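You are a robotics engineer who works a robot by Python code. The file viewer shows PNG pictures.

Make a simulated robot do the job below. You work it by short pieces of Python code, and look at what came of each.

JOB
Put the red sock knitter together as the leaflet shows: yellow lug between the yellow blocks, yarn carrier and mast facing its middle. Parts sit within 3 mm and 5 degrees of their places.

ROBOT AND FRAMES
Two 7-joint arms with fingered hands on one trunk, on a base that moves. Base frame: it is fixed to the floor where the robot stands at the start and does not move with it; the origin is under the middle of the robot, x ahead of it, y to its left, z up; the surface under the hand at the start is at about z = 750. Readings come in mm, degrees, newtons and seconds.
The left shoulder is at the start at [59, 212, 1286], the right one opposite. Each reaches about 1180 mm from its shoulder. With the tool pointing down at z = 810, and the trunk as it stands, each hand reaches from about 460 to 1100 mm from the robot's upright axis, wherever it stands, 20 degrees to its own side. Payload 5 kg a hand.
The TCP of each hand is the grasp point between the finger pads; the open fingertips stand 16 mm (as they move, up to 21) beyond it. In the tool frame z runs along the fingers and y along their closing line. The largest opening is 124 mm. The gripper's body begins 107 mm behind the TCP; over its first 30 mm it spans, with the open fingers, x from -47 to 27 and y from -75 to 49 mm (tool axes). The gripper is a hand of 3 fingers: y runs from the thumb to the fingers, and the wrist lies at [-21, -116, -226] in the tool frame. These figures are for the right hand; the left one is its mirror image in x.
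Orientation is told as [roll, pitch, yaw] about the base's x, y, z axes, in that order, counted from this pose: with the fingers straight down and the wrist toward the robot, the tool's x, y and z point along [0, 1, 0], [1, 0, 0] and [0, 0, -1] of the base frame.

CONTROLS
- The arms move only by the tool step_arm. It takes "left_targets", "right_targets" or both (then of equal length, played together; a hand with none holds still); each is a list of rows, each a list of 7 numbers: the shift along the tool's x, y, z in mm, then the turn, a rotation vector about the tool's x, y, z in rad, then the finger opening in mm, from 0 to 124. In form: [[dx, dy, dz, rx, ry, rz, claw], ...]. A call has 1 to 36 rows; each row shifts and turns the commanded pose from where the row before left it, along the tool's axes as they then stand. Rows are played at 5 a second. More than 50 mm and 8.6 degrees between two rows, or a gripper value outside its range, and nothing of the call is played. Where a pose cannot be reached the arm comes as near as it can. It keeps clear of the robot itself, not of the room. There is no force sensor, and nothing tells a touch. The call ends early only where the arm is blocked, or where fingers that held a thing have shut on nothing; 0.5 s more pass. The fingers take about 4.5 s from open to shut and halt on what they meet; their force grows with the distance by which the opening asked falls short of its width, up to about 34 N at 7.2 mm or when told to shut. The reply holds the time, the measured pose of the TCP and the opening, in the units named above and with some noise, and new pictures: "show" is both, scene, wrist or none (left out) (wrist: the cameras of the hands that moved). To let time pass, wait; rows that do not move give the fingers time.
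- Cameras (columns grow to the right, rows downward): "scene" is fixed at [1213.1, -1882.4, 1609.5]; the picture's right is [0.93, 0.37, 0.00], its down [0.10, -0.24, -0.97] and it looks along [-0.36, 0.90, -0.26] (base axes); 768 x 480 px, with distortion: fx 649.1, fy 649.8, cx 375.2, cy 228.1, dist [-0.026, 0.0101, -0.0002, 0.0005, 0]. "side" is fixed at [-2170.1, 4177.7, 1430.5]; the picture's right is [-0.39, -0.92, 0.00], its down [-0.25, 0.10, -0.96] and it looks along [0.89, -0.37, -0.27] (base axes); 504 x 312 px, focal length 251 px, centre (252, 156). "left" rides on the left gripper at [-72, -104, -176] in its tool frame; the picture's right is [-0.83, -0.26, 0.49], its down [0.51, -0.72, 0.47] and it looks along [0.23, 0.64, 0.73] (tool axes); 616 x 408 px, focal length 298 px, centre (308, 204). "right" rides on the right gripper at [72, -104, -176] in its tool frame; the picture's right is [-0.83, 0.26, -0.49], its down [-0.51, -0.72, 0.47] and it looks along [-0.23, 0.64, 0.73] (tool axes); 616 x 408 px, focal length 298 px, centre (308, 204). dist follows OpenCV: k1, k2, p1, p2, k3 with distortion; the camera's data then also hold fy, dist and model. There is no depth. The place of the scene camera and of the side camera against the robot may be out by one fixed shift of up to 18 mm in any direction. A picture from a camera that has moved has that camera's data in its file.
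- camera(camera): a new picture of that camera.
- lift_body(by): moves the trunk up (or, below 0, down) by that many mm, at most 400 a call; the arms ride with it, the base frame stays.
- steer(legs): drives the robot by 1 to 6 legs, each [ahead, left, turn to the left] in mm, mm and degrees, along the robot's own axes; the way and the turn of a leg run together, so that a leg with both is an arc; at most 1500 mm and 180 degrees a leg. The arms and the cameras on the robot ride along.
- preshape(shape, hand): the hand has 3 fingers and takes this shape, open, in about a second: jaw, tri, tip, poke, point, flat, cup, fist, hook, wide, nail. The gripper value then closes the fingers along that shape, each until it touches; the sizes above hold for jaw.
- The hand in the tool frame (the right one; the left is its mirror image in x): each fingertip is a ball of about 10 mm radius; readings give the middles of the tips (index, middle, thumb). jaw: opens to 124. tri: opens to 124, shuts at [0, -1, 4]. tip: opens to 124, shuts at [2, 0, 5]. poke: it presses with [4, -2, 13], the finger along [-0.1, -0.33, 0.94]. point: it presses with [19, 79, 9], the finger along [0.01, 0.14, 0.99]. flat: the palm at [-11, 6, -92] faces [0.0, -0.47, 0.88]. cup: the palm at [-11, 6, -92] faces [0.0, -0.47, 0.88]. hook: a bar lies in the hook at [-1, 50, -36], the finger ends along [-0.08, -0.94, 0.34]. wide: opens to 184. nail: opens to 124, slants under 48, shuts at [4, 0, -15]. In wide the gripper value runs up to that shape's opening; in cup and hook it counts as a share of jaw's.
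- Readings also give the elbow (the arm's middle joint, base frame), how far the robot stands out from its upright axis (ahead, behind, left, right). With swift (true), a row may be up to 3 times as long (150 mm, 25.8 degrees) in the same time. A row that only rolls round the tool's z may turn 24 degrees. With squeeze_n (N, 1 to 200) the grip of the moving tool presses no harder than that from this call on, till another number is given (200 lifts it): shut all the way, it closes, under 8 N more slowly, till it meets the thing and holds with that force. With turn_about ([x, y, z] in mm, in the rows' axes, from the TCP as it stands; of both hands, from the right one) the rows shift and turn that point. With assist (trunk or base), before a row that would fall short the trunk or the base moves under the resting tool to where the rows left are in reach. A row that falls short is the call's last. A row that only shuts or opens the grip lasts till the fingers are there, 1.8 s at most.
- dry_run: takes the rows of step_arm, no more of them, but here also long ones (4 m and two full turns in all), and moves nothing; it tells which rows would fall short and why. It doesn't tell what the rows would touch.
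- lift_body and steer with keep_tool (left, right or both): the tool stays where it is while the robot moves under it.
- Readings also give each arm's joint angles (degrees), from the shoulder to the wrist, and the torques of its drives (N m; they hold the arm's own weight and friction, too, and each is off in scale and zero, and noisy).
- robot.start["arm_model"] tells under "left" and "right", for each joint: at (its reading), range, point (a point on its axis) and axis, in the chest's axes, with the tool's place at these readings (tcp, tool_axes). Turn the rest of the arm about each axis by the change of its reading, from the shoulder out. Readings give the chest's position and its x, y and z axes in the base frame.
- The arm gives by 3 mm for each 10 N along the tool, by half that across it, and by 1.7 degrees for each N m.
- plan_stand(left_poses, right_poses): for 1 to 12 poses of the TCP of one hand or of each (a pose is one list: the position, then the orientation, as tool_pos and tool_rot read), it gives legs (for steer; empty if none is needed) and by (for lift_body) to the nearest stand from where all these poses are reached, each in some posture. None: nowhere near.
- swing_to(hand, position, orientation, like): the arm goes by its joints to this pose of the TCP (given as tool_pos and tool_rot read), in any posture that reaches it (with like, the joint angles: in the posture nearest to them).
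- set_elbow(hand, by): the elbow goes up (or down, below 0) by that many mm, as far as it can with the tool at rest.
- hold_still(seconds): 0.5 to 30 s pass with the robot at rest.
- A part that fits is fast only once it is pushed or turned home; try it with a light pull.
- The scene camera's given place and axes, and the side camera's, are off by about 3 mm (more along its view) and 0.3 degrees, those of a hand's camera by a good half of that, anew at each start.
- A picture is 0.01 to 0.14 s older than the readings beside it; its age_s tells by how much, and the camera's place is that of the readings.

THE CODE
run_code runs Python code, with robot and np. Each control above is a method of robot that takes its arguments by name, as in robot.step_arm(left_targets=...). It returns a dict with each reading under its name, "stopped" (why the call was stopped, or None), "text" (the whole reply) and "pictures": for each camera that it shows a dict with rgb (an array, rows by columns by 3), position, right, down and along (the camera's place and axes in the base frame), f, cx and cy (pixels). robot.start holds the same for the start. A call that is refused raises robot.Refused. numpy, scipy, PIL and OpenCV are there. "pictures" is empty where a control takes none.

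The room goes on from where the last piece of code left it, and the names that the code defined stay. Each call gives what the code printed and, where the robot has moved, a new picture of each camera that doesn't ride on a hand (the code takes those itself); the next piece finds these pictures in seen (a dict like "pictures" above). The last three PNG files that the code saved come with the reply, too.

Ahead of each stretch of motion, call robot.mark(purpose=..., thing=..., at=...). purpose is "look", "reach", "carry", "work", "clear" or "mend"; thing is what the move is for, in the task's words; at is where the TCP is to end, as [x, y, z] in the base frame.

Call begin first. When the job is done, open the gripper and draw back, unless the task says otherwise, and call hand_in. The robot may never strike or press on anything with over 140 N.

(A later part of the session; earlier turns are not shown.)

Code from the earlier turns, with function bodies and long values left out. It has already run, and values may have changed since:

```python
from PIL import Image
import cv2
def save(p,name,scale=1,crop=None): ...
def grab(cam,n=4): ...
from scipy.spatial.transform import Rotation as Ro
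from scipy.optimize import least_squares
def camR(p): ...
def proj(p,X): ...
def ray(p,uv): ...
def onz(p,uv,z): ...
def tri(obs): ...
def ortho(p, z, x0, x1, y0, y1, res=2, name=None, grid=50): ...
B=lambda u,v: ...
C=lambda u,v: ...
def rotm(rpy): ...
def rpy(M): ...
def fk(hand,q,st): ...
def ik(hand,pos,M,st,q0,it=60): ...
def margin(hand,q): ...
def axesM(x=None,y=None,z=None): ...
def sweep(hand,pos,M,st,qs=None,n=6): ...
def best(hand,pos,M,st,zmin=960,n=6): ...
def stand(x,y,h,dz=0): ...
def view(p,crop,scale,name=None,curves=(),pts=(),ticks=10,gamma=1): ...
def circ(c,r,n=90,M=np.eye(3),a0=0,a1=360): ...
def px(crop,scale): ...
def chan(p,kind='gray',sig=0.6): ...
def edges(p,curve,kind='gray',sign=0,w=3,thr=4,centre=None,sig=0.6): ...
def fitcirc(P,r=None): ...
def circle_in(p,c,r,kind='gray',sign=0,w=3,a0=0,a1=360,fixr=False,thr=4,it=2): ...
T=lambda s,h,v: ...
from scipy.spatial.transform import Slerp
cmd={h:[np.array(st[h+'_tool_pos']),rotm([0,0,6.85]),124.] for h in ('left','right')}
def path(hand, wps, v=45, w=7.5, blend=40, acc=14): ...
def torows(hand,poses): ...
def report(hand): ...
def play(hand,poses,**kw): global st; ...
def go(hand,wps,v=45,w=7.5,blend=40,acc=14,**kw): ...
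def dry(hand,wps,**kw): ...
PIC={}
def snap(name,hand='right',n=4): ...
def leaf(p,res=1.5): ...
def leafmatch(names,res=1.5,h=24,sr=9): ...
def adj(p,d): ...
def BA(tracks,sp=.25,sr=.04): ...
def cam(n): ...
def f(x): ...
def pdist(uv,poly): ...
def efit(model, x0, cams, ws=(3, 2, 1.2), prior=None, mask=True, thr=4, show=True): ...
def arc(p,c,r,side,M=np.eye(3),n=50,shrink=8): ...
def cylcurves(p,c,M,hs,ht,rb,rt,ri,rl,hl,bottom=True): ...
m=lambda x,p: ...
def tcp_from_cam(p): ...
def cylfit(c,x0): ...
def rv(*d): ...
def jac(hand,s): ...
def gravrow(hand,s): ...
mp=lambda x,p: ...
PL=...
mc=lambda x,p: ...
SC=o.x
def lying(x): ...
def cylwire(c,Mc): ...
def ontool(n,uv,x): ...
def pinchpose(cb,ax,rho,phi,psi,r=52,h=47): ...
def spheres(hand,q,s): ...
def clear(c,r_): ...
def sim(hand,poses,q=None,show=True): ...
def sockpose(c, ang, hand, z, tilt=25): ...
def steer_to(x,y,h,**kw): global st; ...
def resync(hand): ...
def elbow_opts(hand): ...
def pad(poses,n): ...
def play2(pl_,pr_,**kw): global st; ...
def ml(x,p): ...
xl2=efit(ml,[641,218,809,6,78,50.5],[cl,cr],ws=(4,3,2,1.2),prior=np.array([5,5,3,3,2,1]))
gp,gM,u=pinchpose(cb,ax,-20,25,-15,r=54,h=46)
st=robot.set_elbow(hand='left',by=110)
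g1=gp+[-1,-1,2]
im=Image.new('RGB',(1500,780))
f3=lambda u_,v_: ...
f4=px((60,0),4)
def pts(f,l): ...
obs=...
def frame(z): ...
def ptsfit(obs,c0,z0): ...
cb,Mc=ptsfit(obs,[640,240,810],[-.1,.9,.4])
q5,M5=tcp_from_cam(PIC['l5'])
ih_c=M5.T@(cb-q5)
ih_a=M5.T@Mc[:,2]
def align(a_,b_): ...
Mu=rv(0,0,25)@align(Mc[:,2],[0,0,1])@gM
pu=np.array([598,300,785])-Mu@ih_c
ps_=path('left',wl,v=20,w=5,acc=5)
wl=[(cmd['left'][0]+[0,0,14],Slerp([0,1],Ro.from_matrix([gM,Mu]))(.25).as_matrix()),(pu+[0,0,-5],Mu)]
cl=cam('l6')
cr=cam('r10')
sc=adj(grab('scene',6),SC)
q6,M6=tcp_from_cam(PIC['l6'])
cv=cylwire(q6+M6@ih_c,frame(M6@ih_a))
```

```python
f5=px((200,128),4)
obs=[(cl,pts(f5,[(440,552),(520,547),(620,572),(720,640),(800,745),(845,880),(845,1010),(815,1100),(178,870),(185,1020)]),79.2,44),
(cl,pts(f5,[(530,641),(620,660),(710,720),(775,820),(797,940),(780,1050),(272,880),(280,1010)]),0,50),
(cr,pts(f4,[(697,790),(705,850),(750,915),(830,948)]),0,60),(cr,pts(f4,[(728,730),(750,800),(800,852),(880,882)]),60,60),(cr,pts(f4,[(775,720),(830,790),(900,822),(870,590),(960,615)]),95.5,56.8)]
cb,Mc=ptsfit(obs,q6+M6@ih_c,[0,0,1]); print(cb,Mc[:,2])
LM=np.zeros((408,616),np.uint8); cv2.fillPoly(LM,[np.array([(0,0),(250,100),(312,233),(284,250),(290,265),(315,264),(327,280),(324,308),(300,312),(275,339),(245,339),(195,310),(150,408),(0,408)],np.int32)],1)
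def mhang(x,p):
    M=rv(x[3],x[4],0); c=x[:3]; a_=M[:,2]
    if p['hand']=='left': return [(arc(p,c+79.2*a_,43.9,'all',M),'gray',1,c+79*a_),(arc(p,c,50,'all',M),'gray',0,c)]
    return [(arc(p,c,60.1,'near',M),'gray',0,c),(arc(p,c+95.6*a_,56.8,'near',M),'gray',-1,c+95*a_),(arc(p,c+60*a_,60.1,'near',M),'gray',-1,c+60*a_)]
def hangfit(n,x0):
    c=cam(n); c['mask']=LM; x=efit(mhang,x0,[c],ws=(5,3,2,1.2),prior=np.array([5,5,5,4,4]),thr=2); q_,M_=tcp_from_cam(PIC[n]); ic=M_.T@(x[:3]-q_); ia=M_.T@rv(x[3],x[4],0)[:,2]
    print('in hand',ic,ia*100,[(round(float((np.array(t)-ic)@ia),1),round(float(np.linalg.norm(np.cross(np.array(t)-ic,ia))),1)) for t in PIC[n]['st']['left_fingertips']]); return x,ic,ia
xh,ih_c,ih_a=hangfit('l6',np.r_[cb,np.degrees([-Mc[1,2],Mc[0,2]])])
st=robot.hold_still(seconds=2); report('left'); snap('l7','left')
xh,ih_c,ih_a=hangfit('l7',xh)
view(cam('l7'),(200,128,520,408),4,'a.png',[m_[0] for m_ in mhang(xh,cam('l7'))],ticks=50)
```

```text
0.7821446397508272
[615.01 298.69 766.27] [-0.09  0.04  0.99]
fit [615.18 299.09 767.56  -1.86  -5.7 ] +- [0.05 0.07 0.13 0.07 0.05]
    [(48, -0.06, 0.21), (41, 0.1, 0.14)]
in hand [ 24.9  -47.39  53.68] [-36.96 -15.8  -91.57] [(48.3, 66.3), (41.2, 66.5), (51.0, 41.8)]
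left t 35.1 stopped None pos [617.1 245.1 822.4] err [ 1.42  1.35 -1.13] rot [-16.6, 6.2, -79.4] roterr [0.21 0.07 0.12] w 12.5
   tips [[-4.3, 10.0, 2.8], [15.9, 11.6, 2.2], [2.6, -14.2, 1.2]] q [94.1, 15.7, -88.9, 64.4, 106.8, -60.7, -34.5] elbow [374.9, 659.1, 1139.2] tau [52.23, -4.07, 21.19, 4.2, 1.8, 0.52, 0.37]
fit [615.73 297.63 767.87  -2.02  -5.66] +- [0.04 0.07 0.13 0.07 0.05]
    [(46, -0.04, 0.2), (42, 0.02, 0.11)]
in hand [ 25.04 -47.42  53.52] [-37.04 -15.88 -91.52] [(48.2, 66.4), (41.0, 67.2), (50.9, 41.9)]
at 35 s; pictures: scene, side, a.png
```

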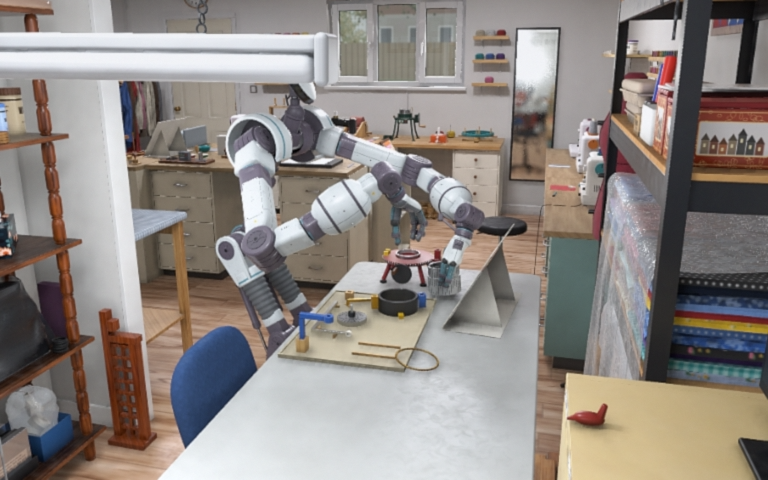

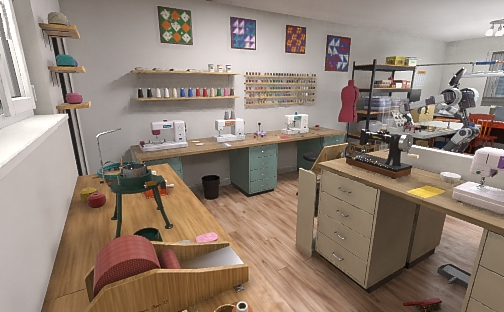

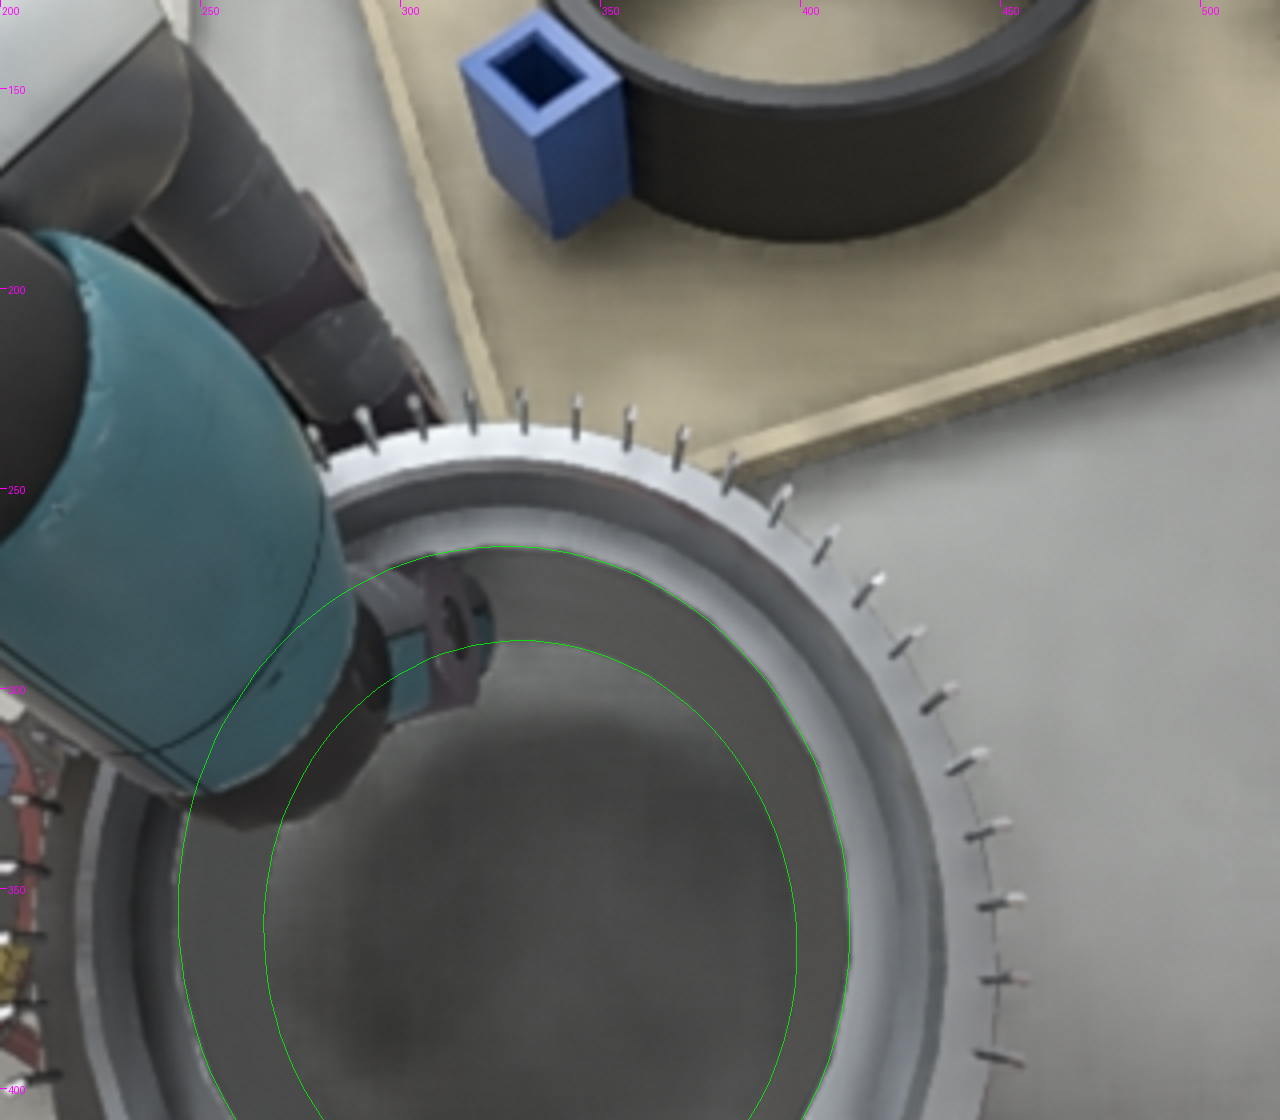

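```python
MC=np.array([422.3,435.4,838.4])
Mv=rv(0,0,10)@align(Mu@ih_a,[0,0,1])@Mu
err=np.array([1.5,1.5,-1.5])
tp=lambda c:np.array(c,float)-Mv@ih_c-err
wl=[(tp([595,325,905]),Mv),(tp([440,425,915]),Mv),(tp(MC+[0,0,34]),Mv)]
ps_=path('left',wl,v=28,w=4,acc=6,blend=40); sim('left',ps_)
for p_,M_,_ in ps_:
    P_=np.vstack(cylwire(p_+M_@ih_c,frame(M_@ih_a)))[::4]; d=[clear(c_,0) for c_ in P_]; print([round(min(x_[k] for x_ in d)) for k in ('plate','socket','leaflet')],end=' ')
robot.mark(purpose='carry',thing='needle cylinder',at=tp(MC).tolist())
go('left',wl,v=28,w=4,acc=6,blend=40)
snap('l8','left'); snap('r11'); cl=cam('l8'); cr=cam('r11'); sc=adj(grab('scene',6),SC)
q_,M_=tcp_from_cam(PIC['l8']); xh,ih_c,ih_a=hangfit('l8',np.r_[q_+M_@ih_c,0,0])
view(cl,(200,128,520,408),4,'a.png',[m_[0] for m_ in mhang(xh,cl)]+[circ(MC,97.5),circ(MC+[0,0,12],42)],ticks=50); view(cr,(60,0,280,160),6,'b.png',[m_[0] for m_ in mhang(xh,cr)]+[circ(MC,97.5)],ticks=50); view(sc,(360,190,460,300),9,'c.png',ticks=50)
```

```text
q [ 99.8   44.54 -91.76 108.65 102.01 -56.92  -5.26] margin 35 elbow [ 288.51  873.   1204.63] wrist [ 507.18  492.78 1141.54]
   {}
[66, 87, 20] [64, 84, 27] [61, 80, 37] [57, 76, 51] [51, 71, 68] [52, 64, 84] [55, 58, 102] [56, 47, 122] [58, 38, 143] [59, 36, 164] [61, 38, 185] [62, 40, 206] [59, 41, 222] [49, 42, 230] [37, 42, 233] [27, 43, 232] [22, 45, 232] left t 39.1 stopped None pos [438.4 382.3 922.5] err [ 1.55  2.34 -2.12] rot [-22.1, 9.2, -70.0] roterr [0.04 0.08 0.25] w 12.9
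   tips [[-10.3, 8.8, 3.3], [17.3, 13.9, 4.5], [0.6, -13.5, 0.9]] q [100.7, 44.5, -92.7, 108.4, 102.6, -56.4, -5.4] elbow [289.3, 873.5, 1204.7] tau [40.55, 0.22, 24.05, 2.69, 1.61, 1.03, 0.43]
fit [419.23 433.71 876.24  -1.07   5.48] +- [0.05 0.12 0.33 0.14 0.07]
    [(24, 0.04, 0.21), (29, -0.03, 0.2)]
in hand [ 21.75 -49.02  50.94] [-28.44 -14.41 -94.78] [(45.9, 67.3), (36.2, 69.5), (48.3, 43.3)]
at 39 s; pictures: scene, side, a.png, b.png, c.png
```

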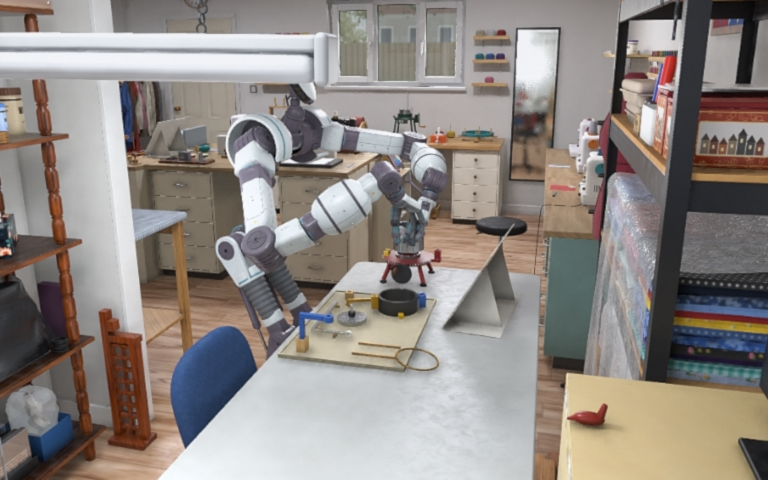

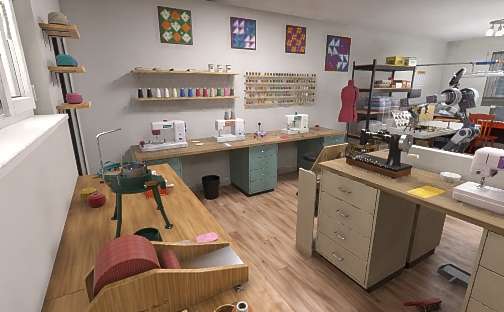

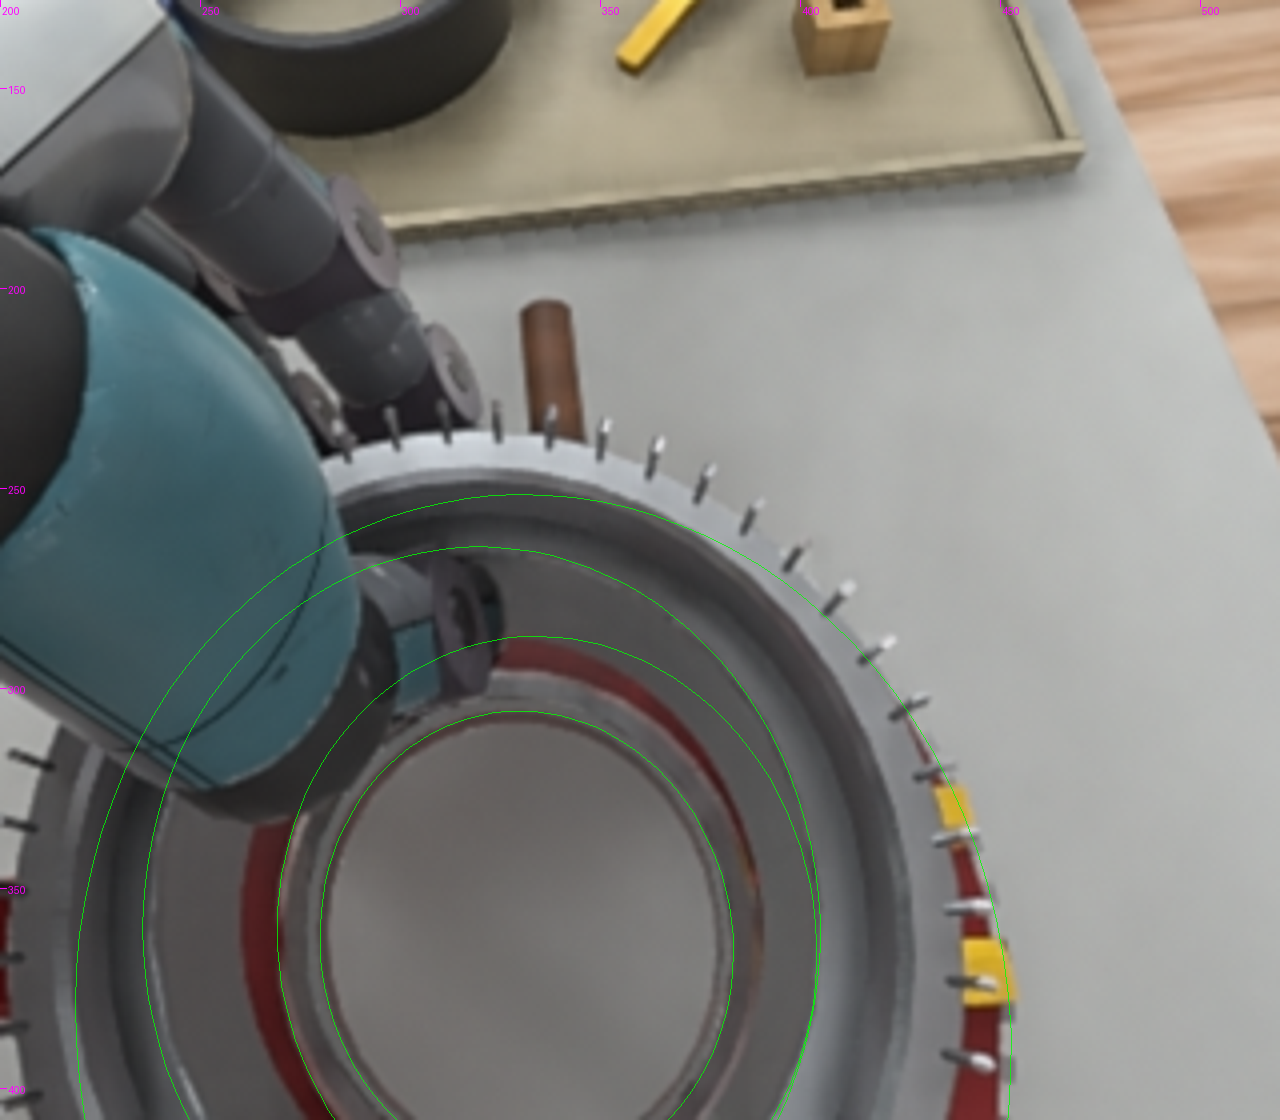

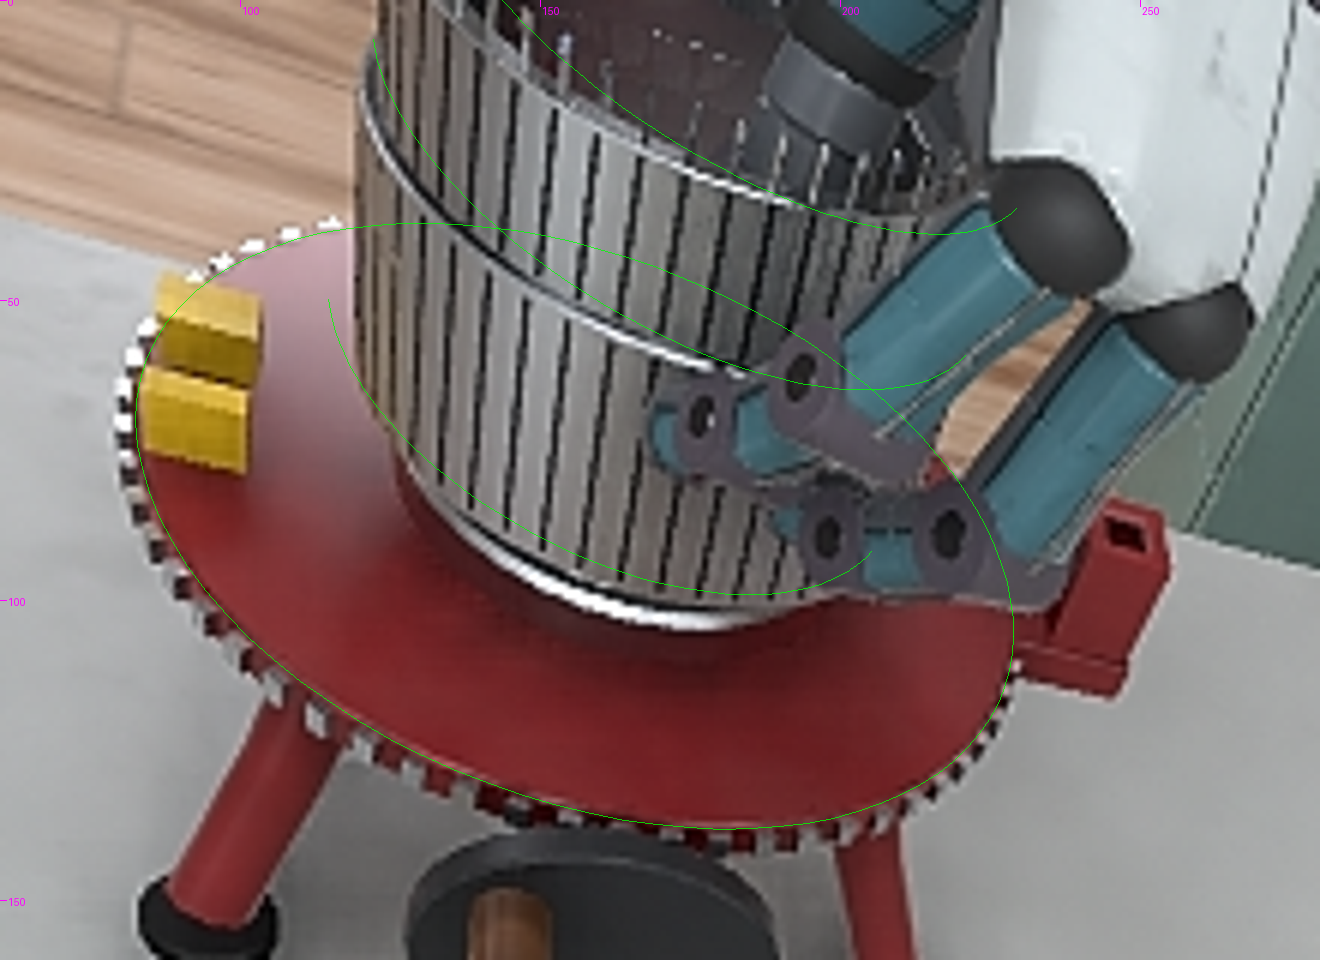

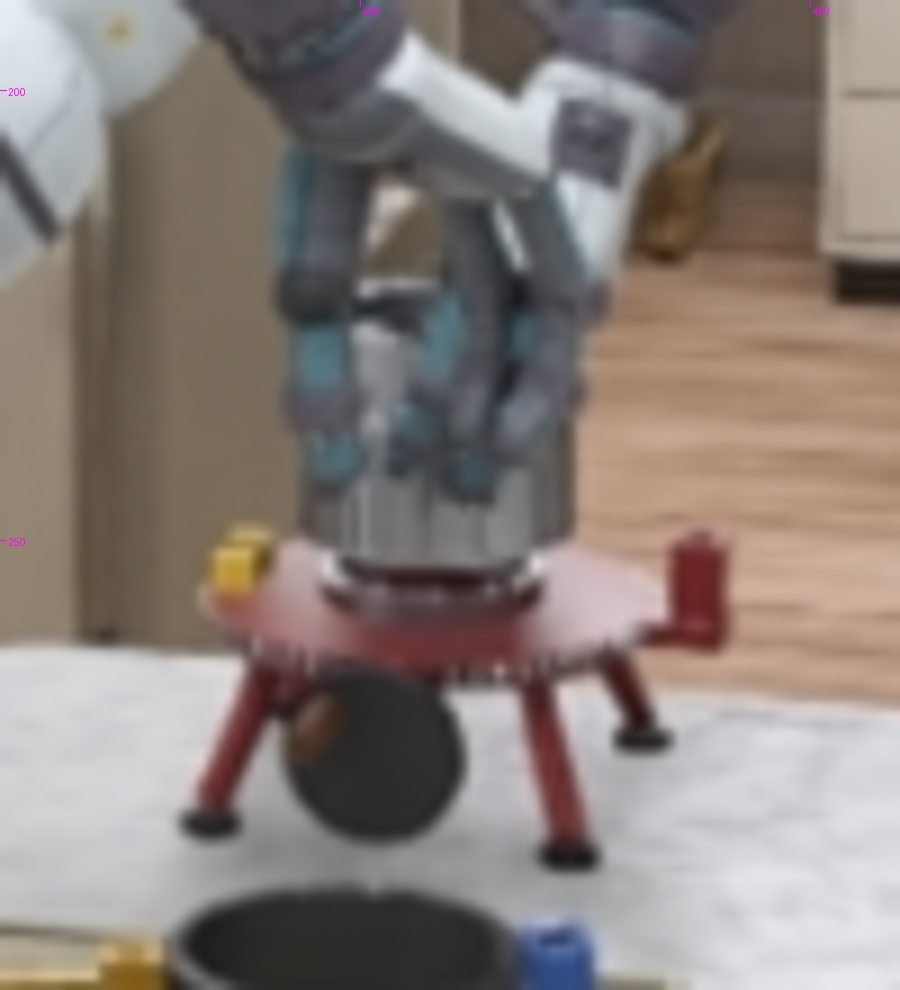

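```python
def shifted(c,d):
    q=dict(c); q['position']=c['position']+np.array(d); return q
def reg(c,model,prior=(1.2,1.2,.5),ws=(3,2,1.2),thr=3):
    # model(cam): landmark curves at their known places; returns the camera shifted to agree with them
    mm=lambda x,p:[(cv+x,k,s_,None if ce is None else ce+x) for cv,k,s_,ce in model(p)]
    x=efit(mm,np.zeros(3),[c],ws=ws,prior=np.array(prior)*.3,thr=thr); return shifted(c,-x)
def plate_model(*arcs): return lambda p:[(circ(MC,97.55,max(8,int((a1-a0)/3)),a0=a0,a1=a1),'red',-1,MC) for a0,a1 in arcs]
mi=lambda x,p:[(circ(MC+[0,0,x[0]],x[1],60,a0=0,a1=150),'red',1,MC)]
print(efit(mi,[-8,42],[cam('r6')],ws=(3,2,1.2),prior=np.array([2,2])))
cr=reg(cam('r11'),plate_model((150,170),(205,340)))
f6=px((60,0),6)
obs=[(cl,pts(f5,[(152,920),(156,1000),(180,1090),(160,830),(760,760),(805,880),(810,1020),(520,552),(650,610)]),79.2,44),
(cl,pts(f5,[(520,640),(610,672),(700,752),(752,860),(763,950),(740,1060),(242,900),(247,1000),(285,1100),(250,835)]),0,50),
(cr,pts(f6,[(365,390),(405,460),(470,525),(560,575),(650,602),(740,607)]),0,60),(cr,pts(f6,[(362,110),(410,200),(500,275),(600,338),(690,372)]),60,60),(cr,pts(f6,[(440,30),(530,100),(640,157),(750,202)]),95.5,56.8)]
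cb,Mc=ptsfit(obs,xh[:3],[0,0,1]); print(cb,Mc[:,2])
def mhang(x,p):
    M=rv(x[3],x[4],0); c=x[:3]; a_=M[:,2]
    if p['hand']=='left': return [(circ(c+95.6*a_,56.8,40,M,-150,-95),'blue',0,c+95*a_),(arc(p,c,50,'all',M),'red',-1,c),(circ(c+79.2*a_,43.9,30,M,-10,50),'gray',0,c+79*a_)]
    return [(circ(c,60.1,40,M,-140,-60),'gray',-1,c),(circ(c+95.6*a_,56.8,40,M,-140,-75),'gray',-1,c+95*a_),(circ(c+60*a_,60.1,40,M,-160,-85),'gray',-1,c+60*a_)]
cl=cam('l8'); cl['mask']=LM
cl=reg(cl,lambda p:[(circ(MC+[0,0,11],49.4,60,a0=-120,a1=40),'red',1,MC)])
xh=efit(mhang,np.r_[cb,np.degrees([-Mc[1,2],Mc[0,2]])],[cl,cr],ws=(3,2,1.2),thr=2)
view(cl,(200,128,520,408),4,'a.png',[m_[0] for m_ in mhang(xh,cl)]+[circ(MC+[0,0,11],49.4)],ticks=50,gamma=.7); view(cr,(60,0,280,160),6,'b.png',[m_[0] for m_ in mhang(xh,cr)]+[circ(MC,97.5)],ticks=50)
```

```text
fit [-11.61  42.36] +- [0.37 0.22]
    [(61, 0.0, 0.1)]
[-11.61  42.36]
fit [-0.3  -0.19  0.04] +- [0.11 0.15 0.14]
    [(6, -0.25, 0.25), (45, -0.1, 0.2)]
1.137955430920134
[427.19 433.01 869.66] [-0.02  0.03  1.  ]
fit [ 0.54 -0.96  0.06] +- [0.14 0.13 0.15]
    [(19, -0.07, 0.37)]
fit [425.95 433.43 869.86  -2.29  -1.93] +- [0.05 0.07 0.07 0.06 0.06]
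    [(18, -0.34, 0.42), (53, 0.18, 0.18), (7, -0.85, 0.85)]
    [(36, 0.01, 0.22), (38, 0.16, 0.18), (39, -0.15, 0.15)]
at 39 s; pictures: a.png, b.png
```

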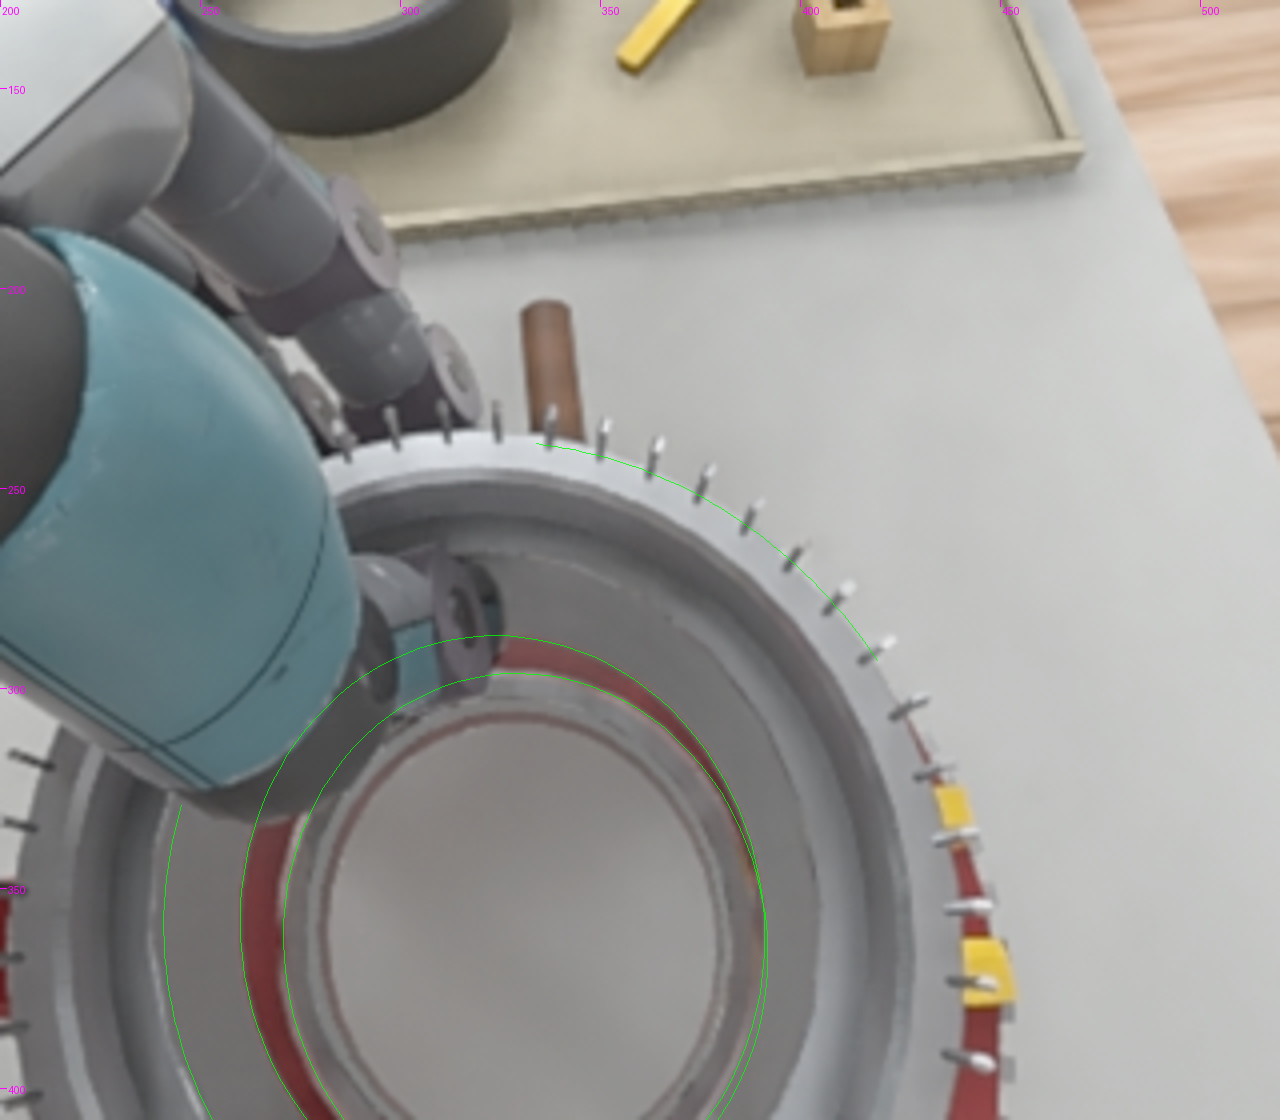

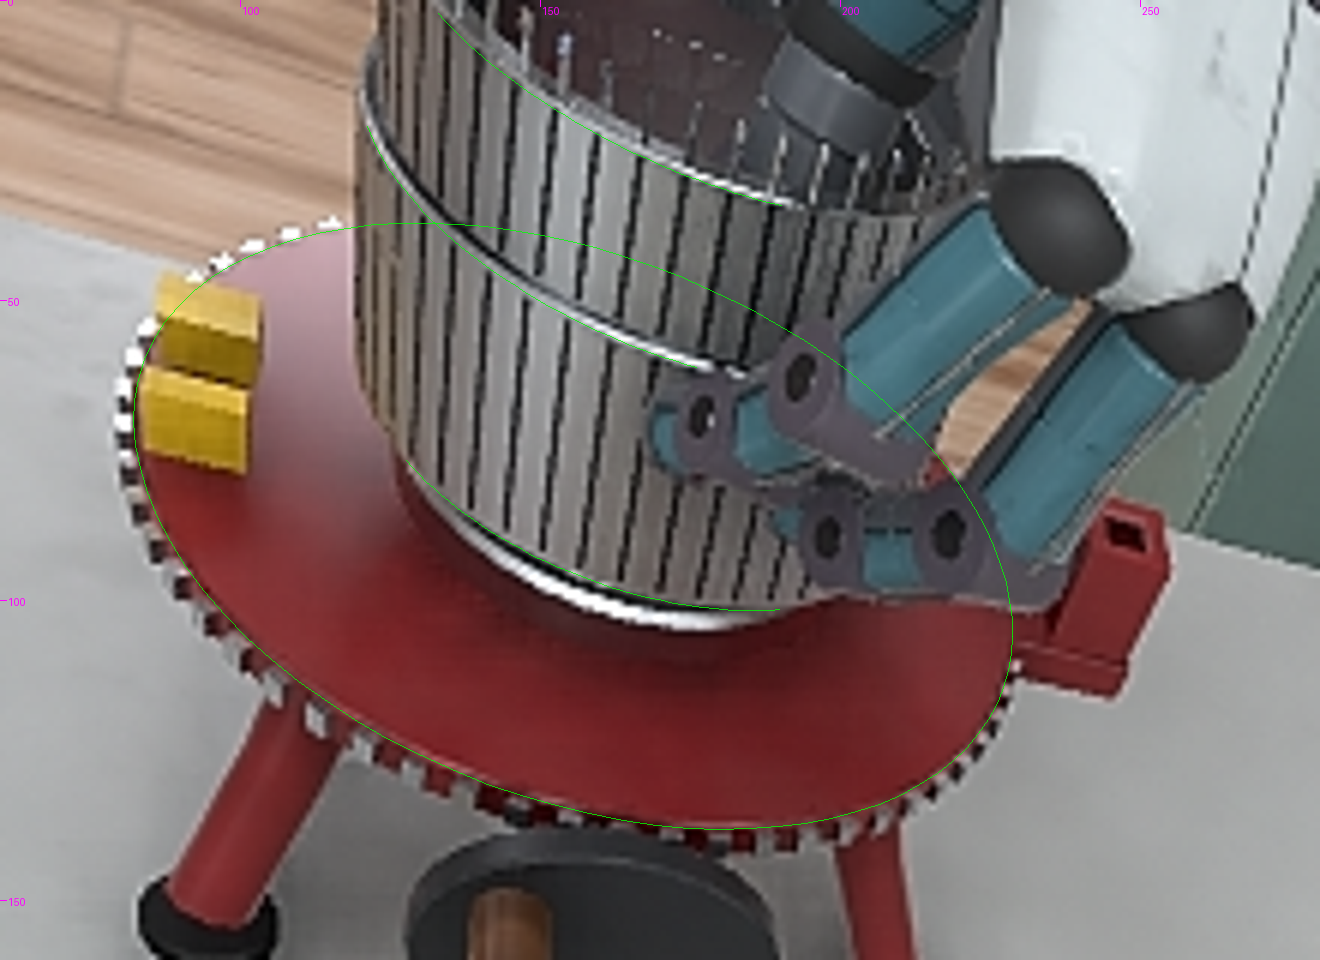

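```python
def rel(hand,frm,to,Rm=np.eye(3)):
    # command that takes the held point frm to the place to, turning by Rm about it
    return np.array(to,float)+Rm@(cmd[hand][0]-np.array(frm,float)), Rm@cmd[hand][1]
go('left',[rel('left',[426.4,433.6,869.8],MC+[0,0,15],rv(1.8,1.3,0))],v=6,acc=3,w=1.5)
snap('l9','left'); snap('r12'); cl=cam('l9'); cl['mask']=LM; cr=reg(cam('r12'),plate_model((150,170),(205,340)))
def mhang(x,p):
    M=rv(x[3],x[4],0); c=x[:3]; a_=M[:,2]
    if p['hand']=='left': return [(circ(c+79.2*a_,43.9,30,M,-10,50),'gray',1,c+79*a_),(circ(c+79.2*a_,43.9,30,M,170,230),'gray',1,c+79*a_)]
    return [(circ(c,60.1,40,M,-160,-60),'gray',-1,c),(circ(c+95.6*a_,56.8,40,M,-150,-75),'gray',-1,c+95*a_),(circ(c+60*a_,60.1,40,M,-160,-85),'gray',-1,c+60*a_)]
xh=efit(mhang,np.r_[MC+[0,0,15],0,0],[cl,cr],ws=(4,3,2,1.2),thr=2,prior=np.array([1,1,1,1,1]))
view(cl,(200,128,520,408),4,'a.png',[m_[0] for m_ in mhang(xh,cl)],ticks=50,gamma=.7); view(cr,(60,0,280,160),6,'b.png',[m_[0] for m_ in mhang(np.r_[MC+[0,0,15],0,0],cr)]+[circ(MC,97.5)],ticks=50)
```

```text
left t 40.6 stopped None pos [434.9 381.1 905.4] err [ 0.93  1.03 -0.86] rot [-22.6, 11.2, -70.0] roterr [-0.05 -0.08  0.34] w 13.0
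   tips [[-10.3, 8.8, 3.3], [16.9, 13.7, 3.0], [0.6, -13.5, 0.9]] q [100.0, 43.4, -93.8, 107.3, 101.7, -57.0, -4.7] elbow [293.3, 866.8, 1202.7] tau [40.16, -0.78, 23.2, 3.3, 1.62, 1.01, 0.36]
fit [-0.24 -0.12  0.05] +- [0.12 0.15 0.14]
    [(6, -0.31, 0.31), (45, -0.01, 0.19)]
fit [424.44 434.64 854.77  -0.5   -1.17] +- [0.19 0.17 0.12 0.11 0.14]
    [(16, -0.5, 0.5), (31, 0.0, 0.21)]
    [(37, -0.07, 0.43), (37, 0.09, 0.11), (36, -0.34, 0.34)]
at 41 s; pictures: scene, side, a.png, b.png
```

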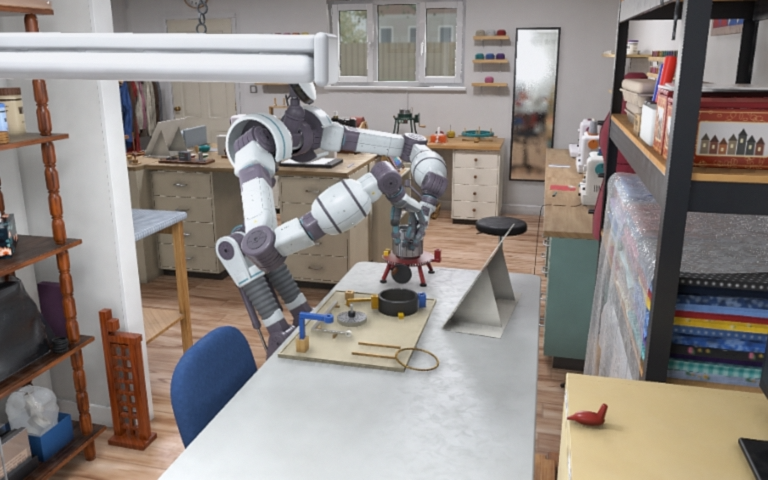

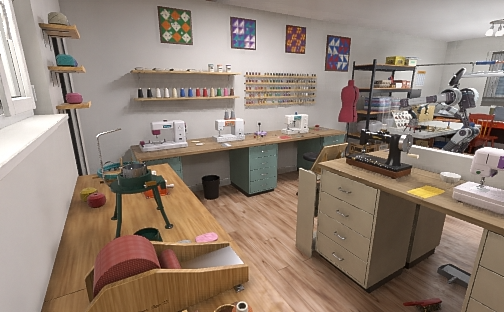

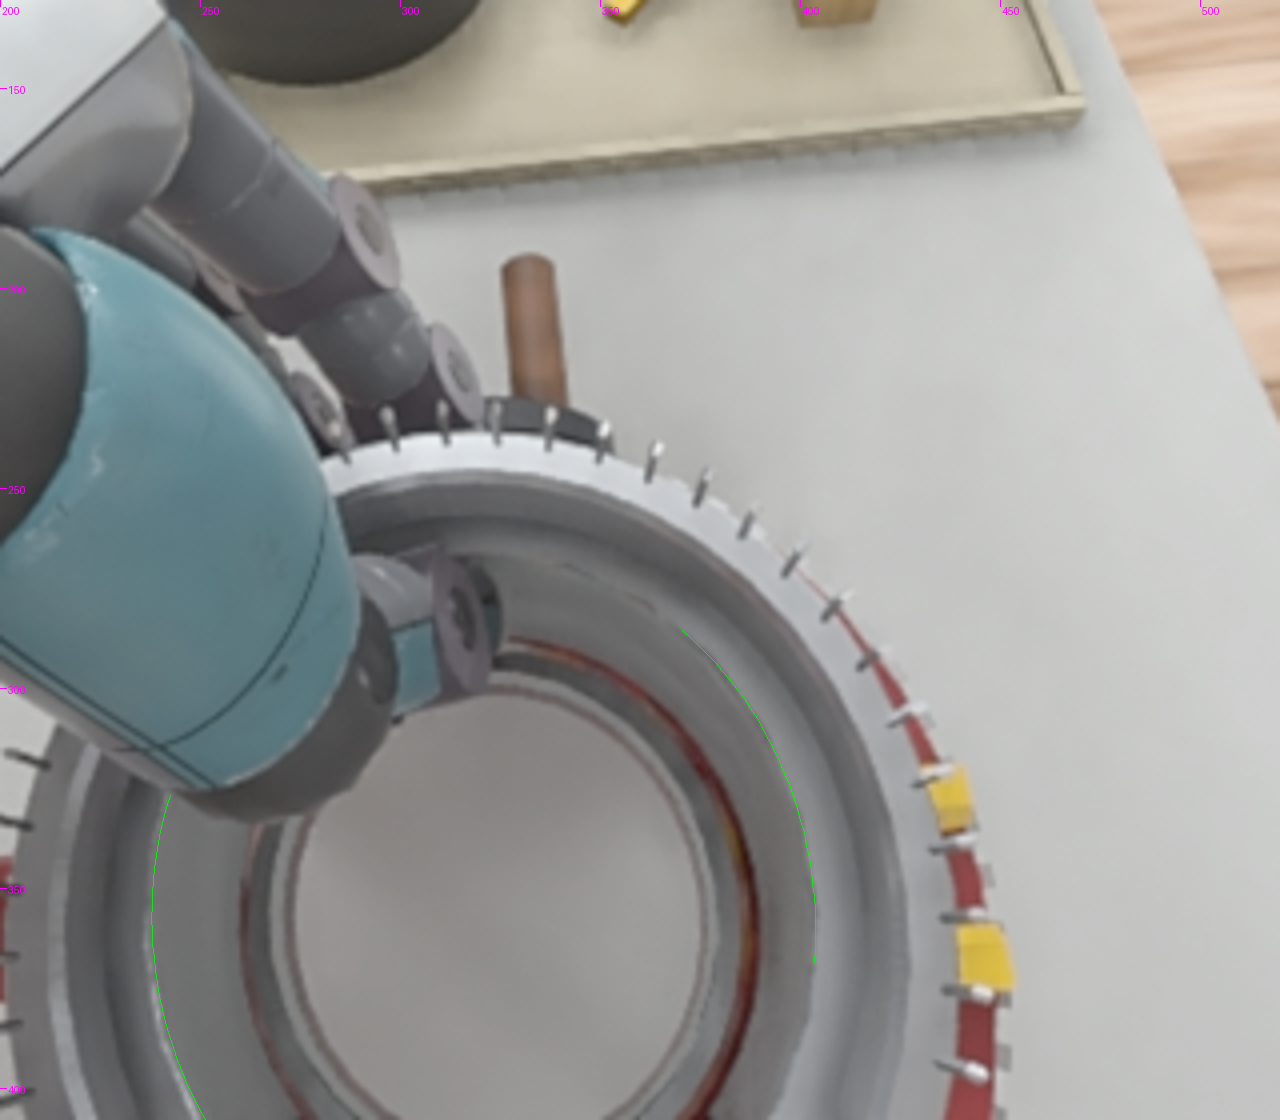

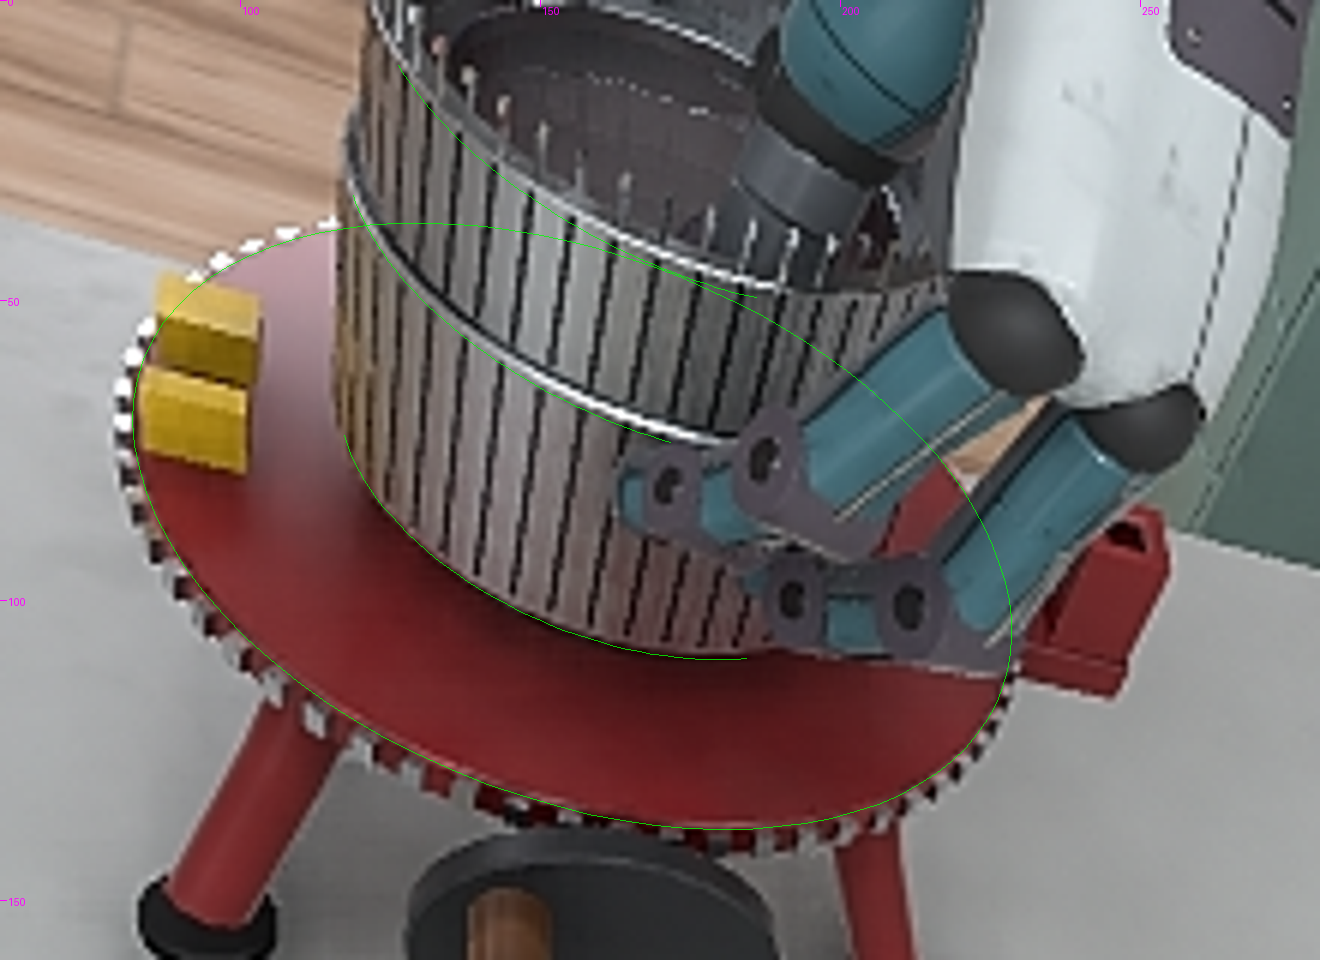

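```python
p1,M1=rel('left',MC+[0,0,16],MC+[.6,.2,13],rv(0.3,.8,0))
go('left',[(p1,M1),(p1+[0,0,-15.5],M1)],v=3,acc=3,w=1.5,blend=0)
snap('l10','left'); snap('r13'); cl=cam('l10'); cl['mask']=LM; cr=reg(cam('r13'),plate_model((150,170),(205,320)))
xh=efit(mhang,np.r_[MC,0,0],[cl,cr],ws=(4,3,2,1.2),thr=2,prior=np.array([1,1,1,1,1]))
view(cl,(200,128,520,408),3,'a.png',ticks=50,gamma=.7); view(cr,(60,0,280,160),6,'b.png',[m_[0] for m_ in mhang(np.r_[MC,0,0],cr)]+[circ(MC,97.5)],ticks=50)
```

```text
left t 42.3 stopped None pos [437.1 381.7 891.5] err [1.81 1.7  4.2 ] rot [-23.4, 12.0, -70.3] roterr [0.14 0.13 0.2 ] w 13.5
   tips [[-10.1, 7.9, 1.2], [15.6, 11.7, 3.4], [-0.9, -12.5, 0.9]] q [99.4, 42.5, -94.5, 105.5, 102.2, -57.0, -5.7] elbow [295.3, 862.8, 1196.6] tau [33.66, -0.24, 17.45, 1.83, 0.29, 0.25, 0.02]
fit [-0.19  0.76  0.16] +- [0.14 0.16 0.14]
    [(6, -0.24, 0.24), (38, 0.09, 0.3)]
fit [425.81 435.21 842.66   0.92  -1.52] +- [0.2  0.17 0.1  0.1  0.15]
    [(20, -0.22, 0.23), (31, -0.11, 0.28)]
    [(35, 0.03, 0.27), (33, 0.04, 0.12), (33, -0.27, 0.27)]
at 42 s; pictures: scene, side, a.png, b.png
```

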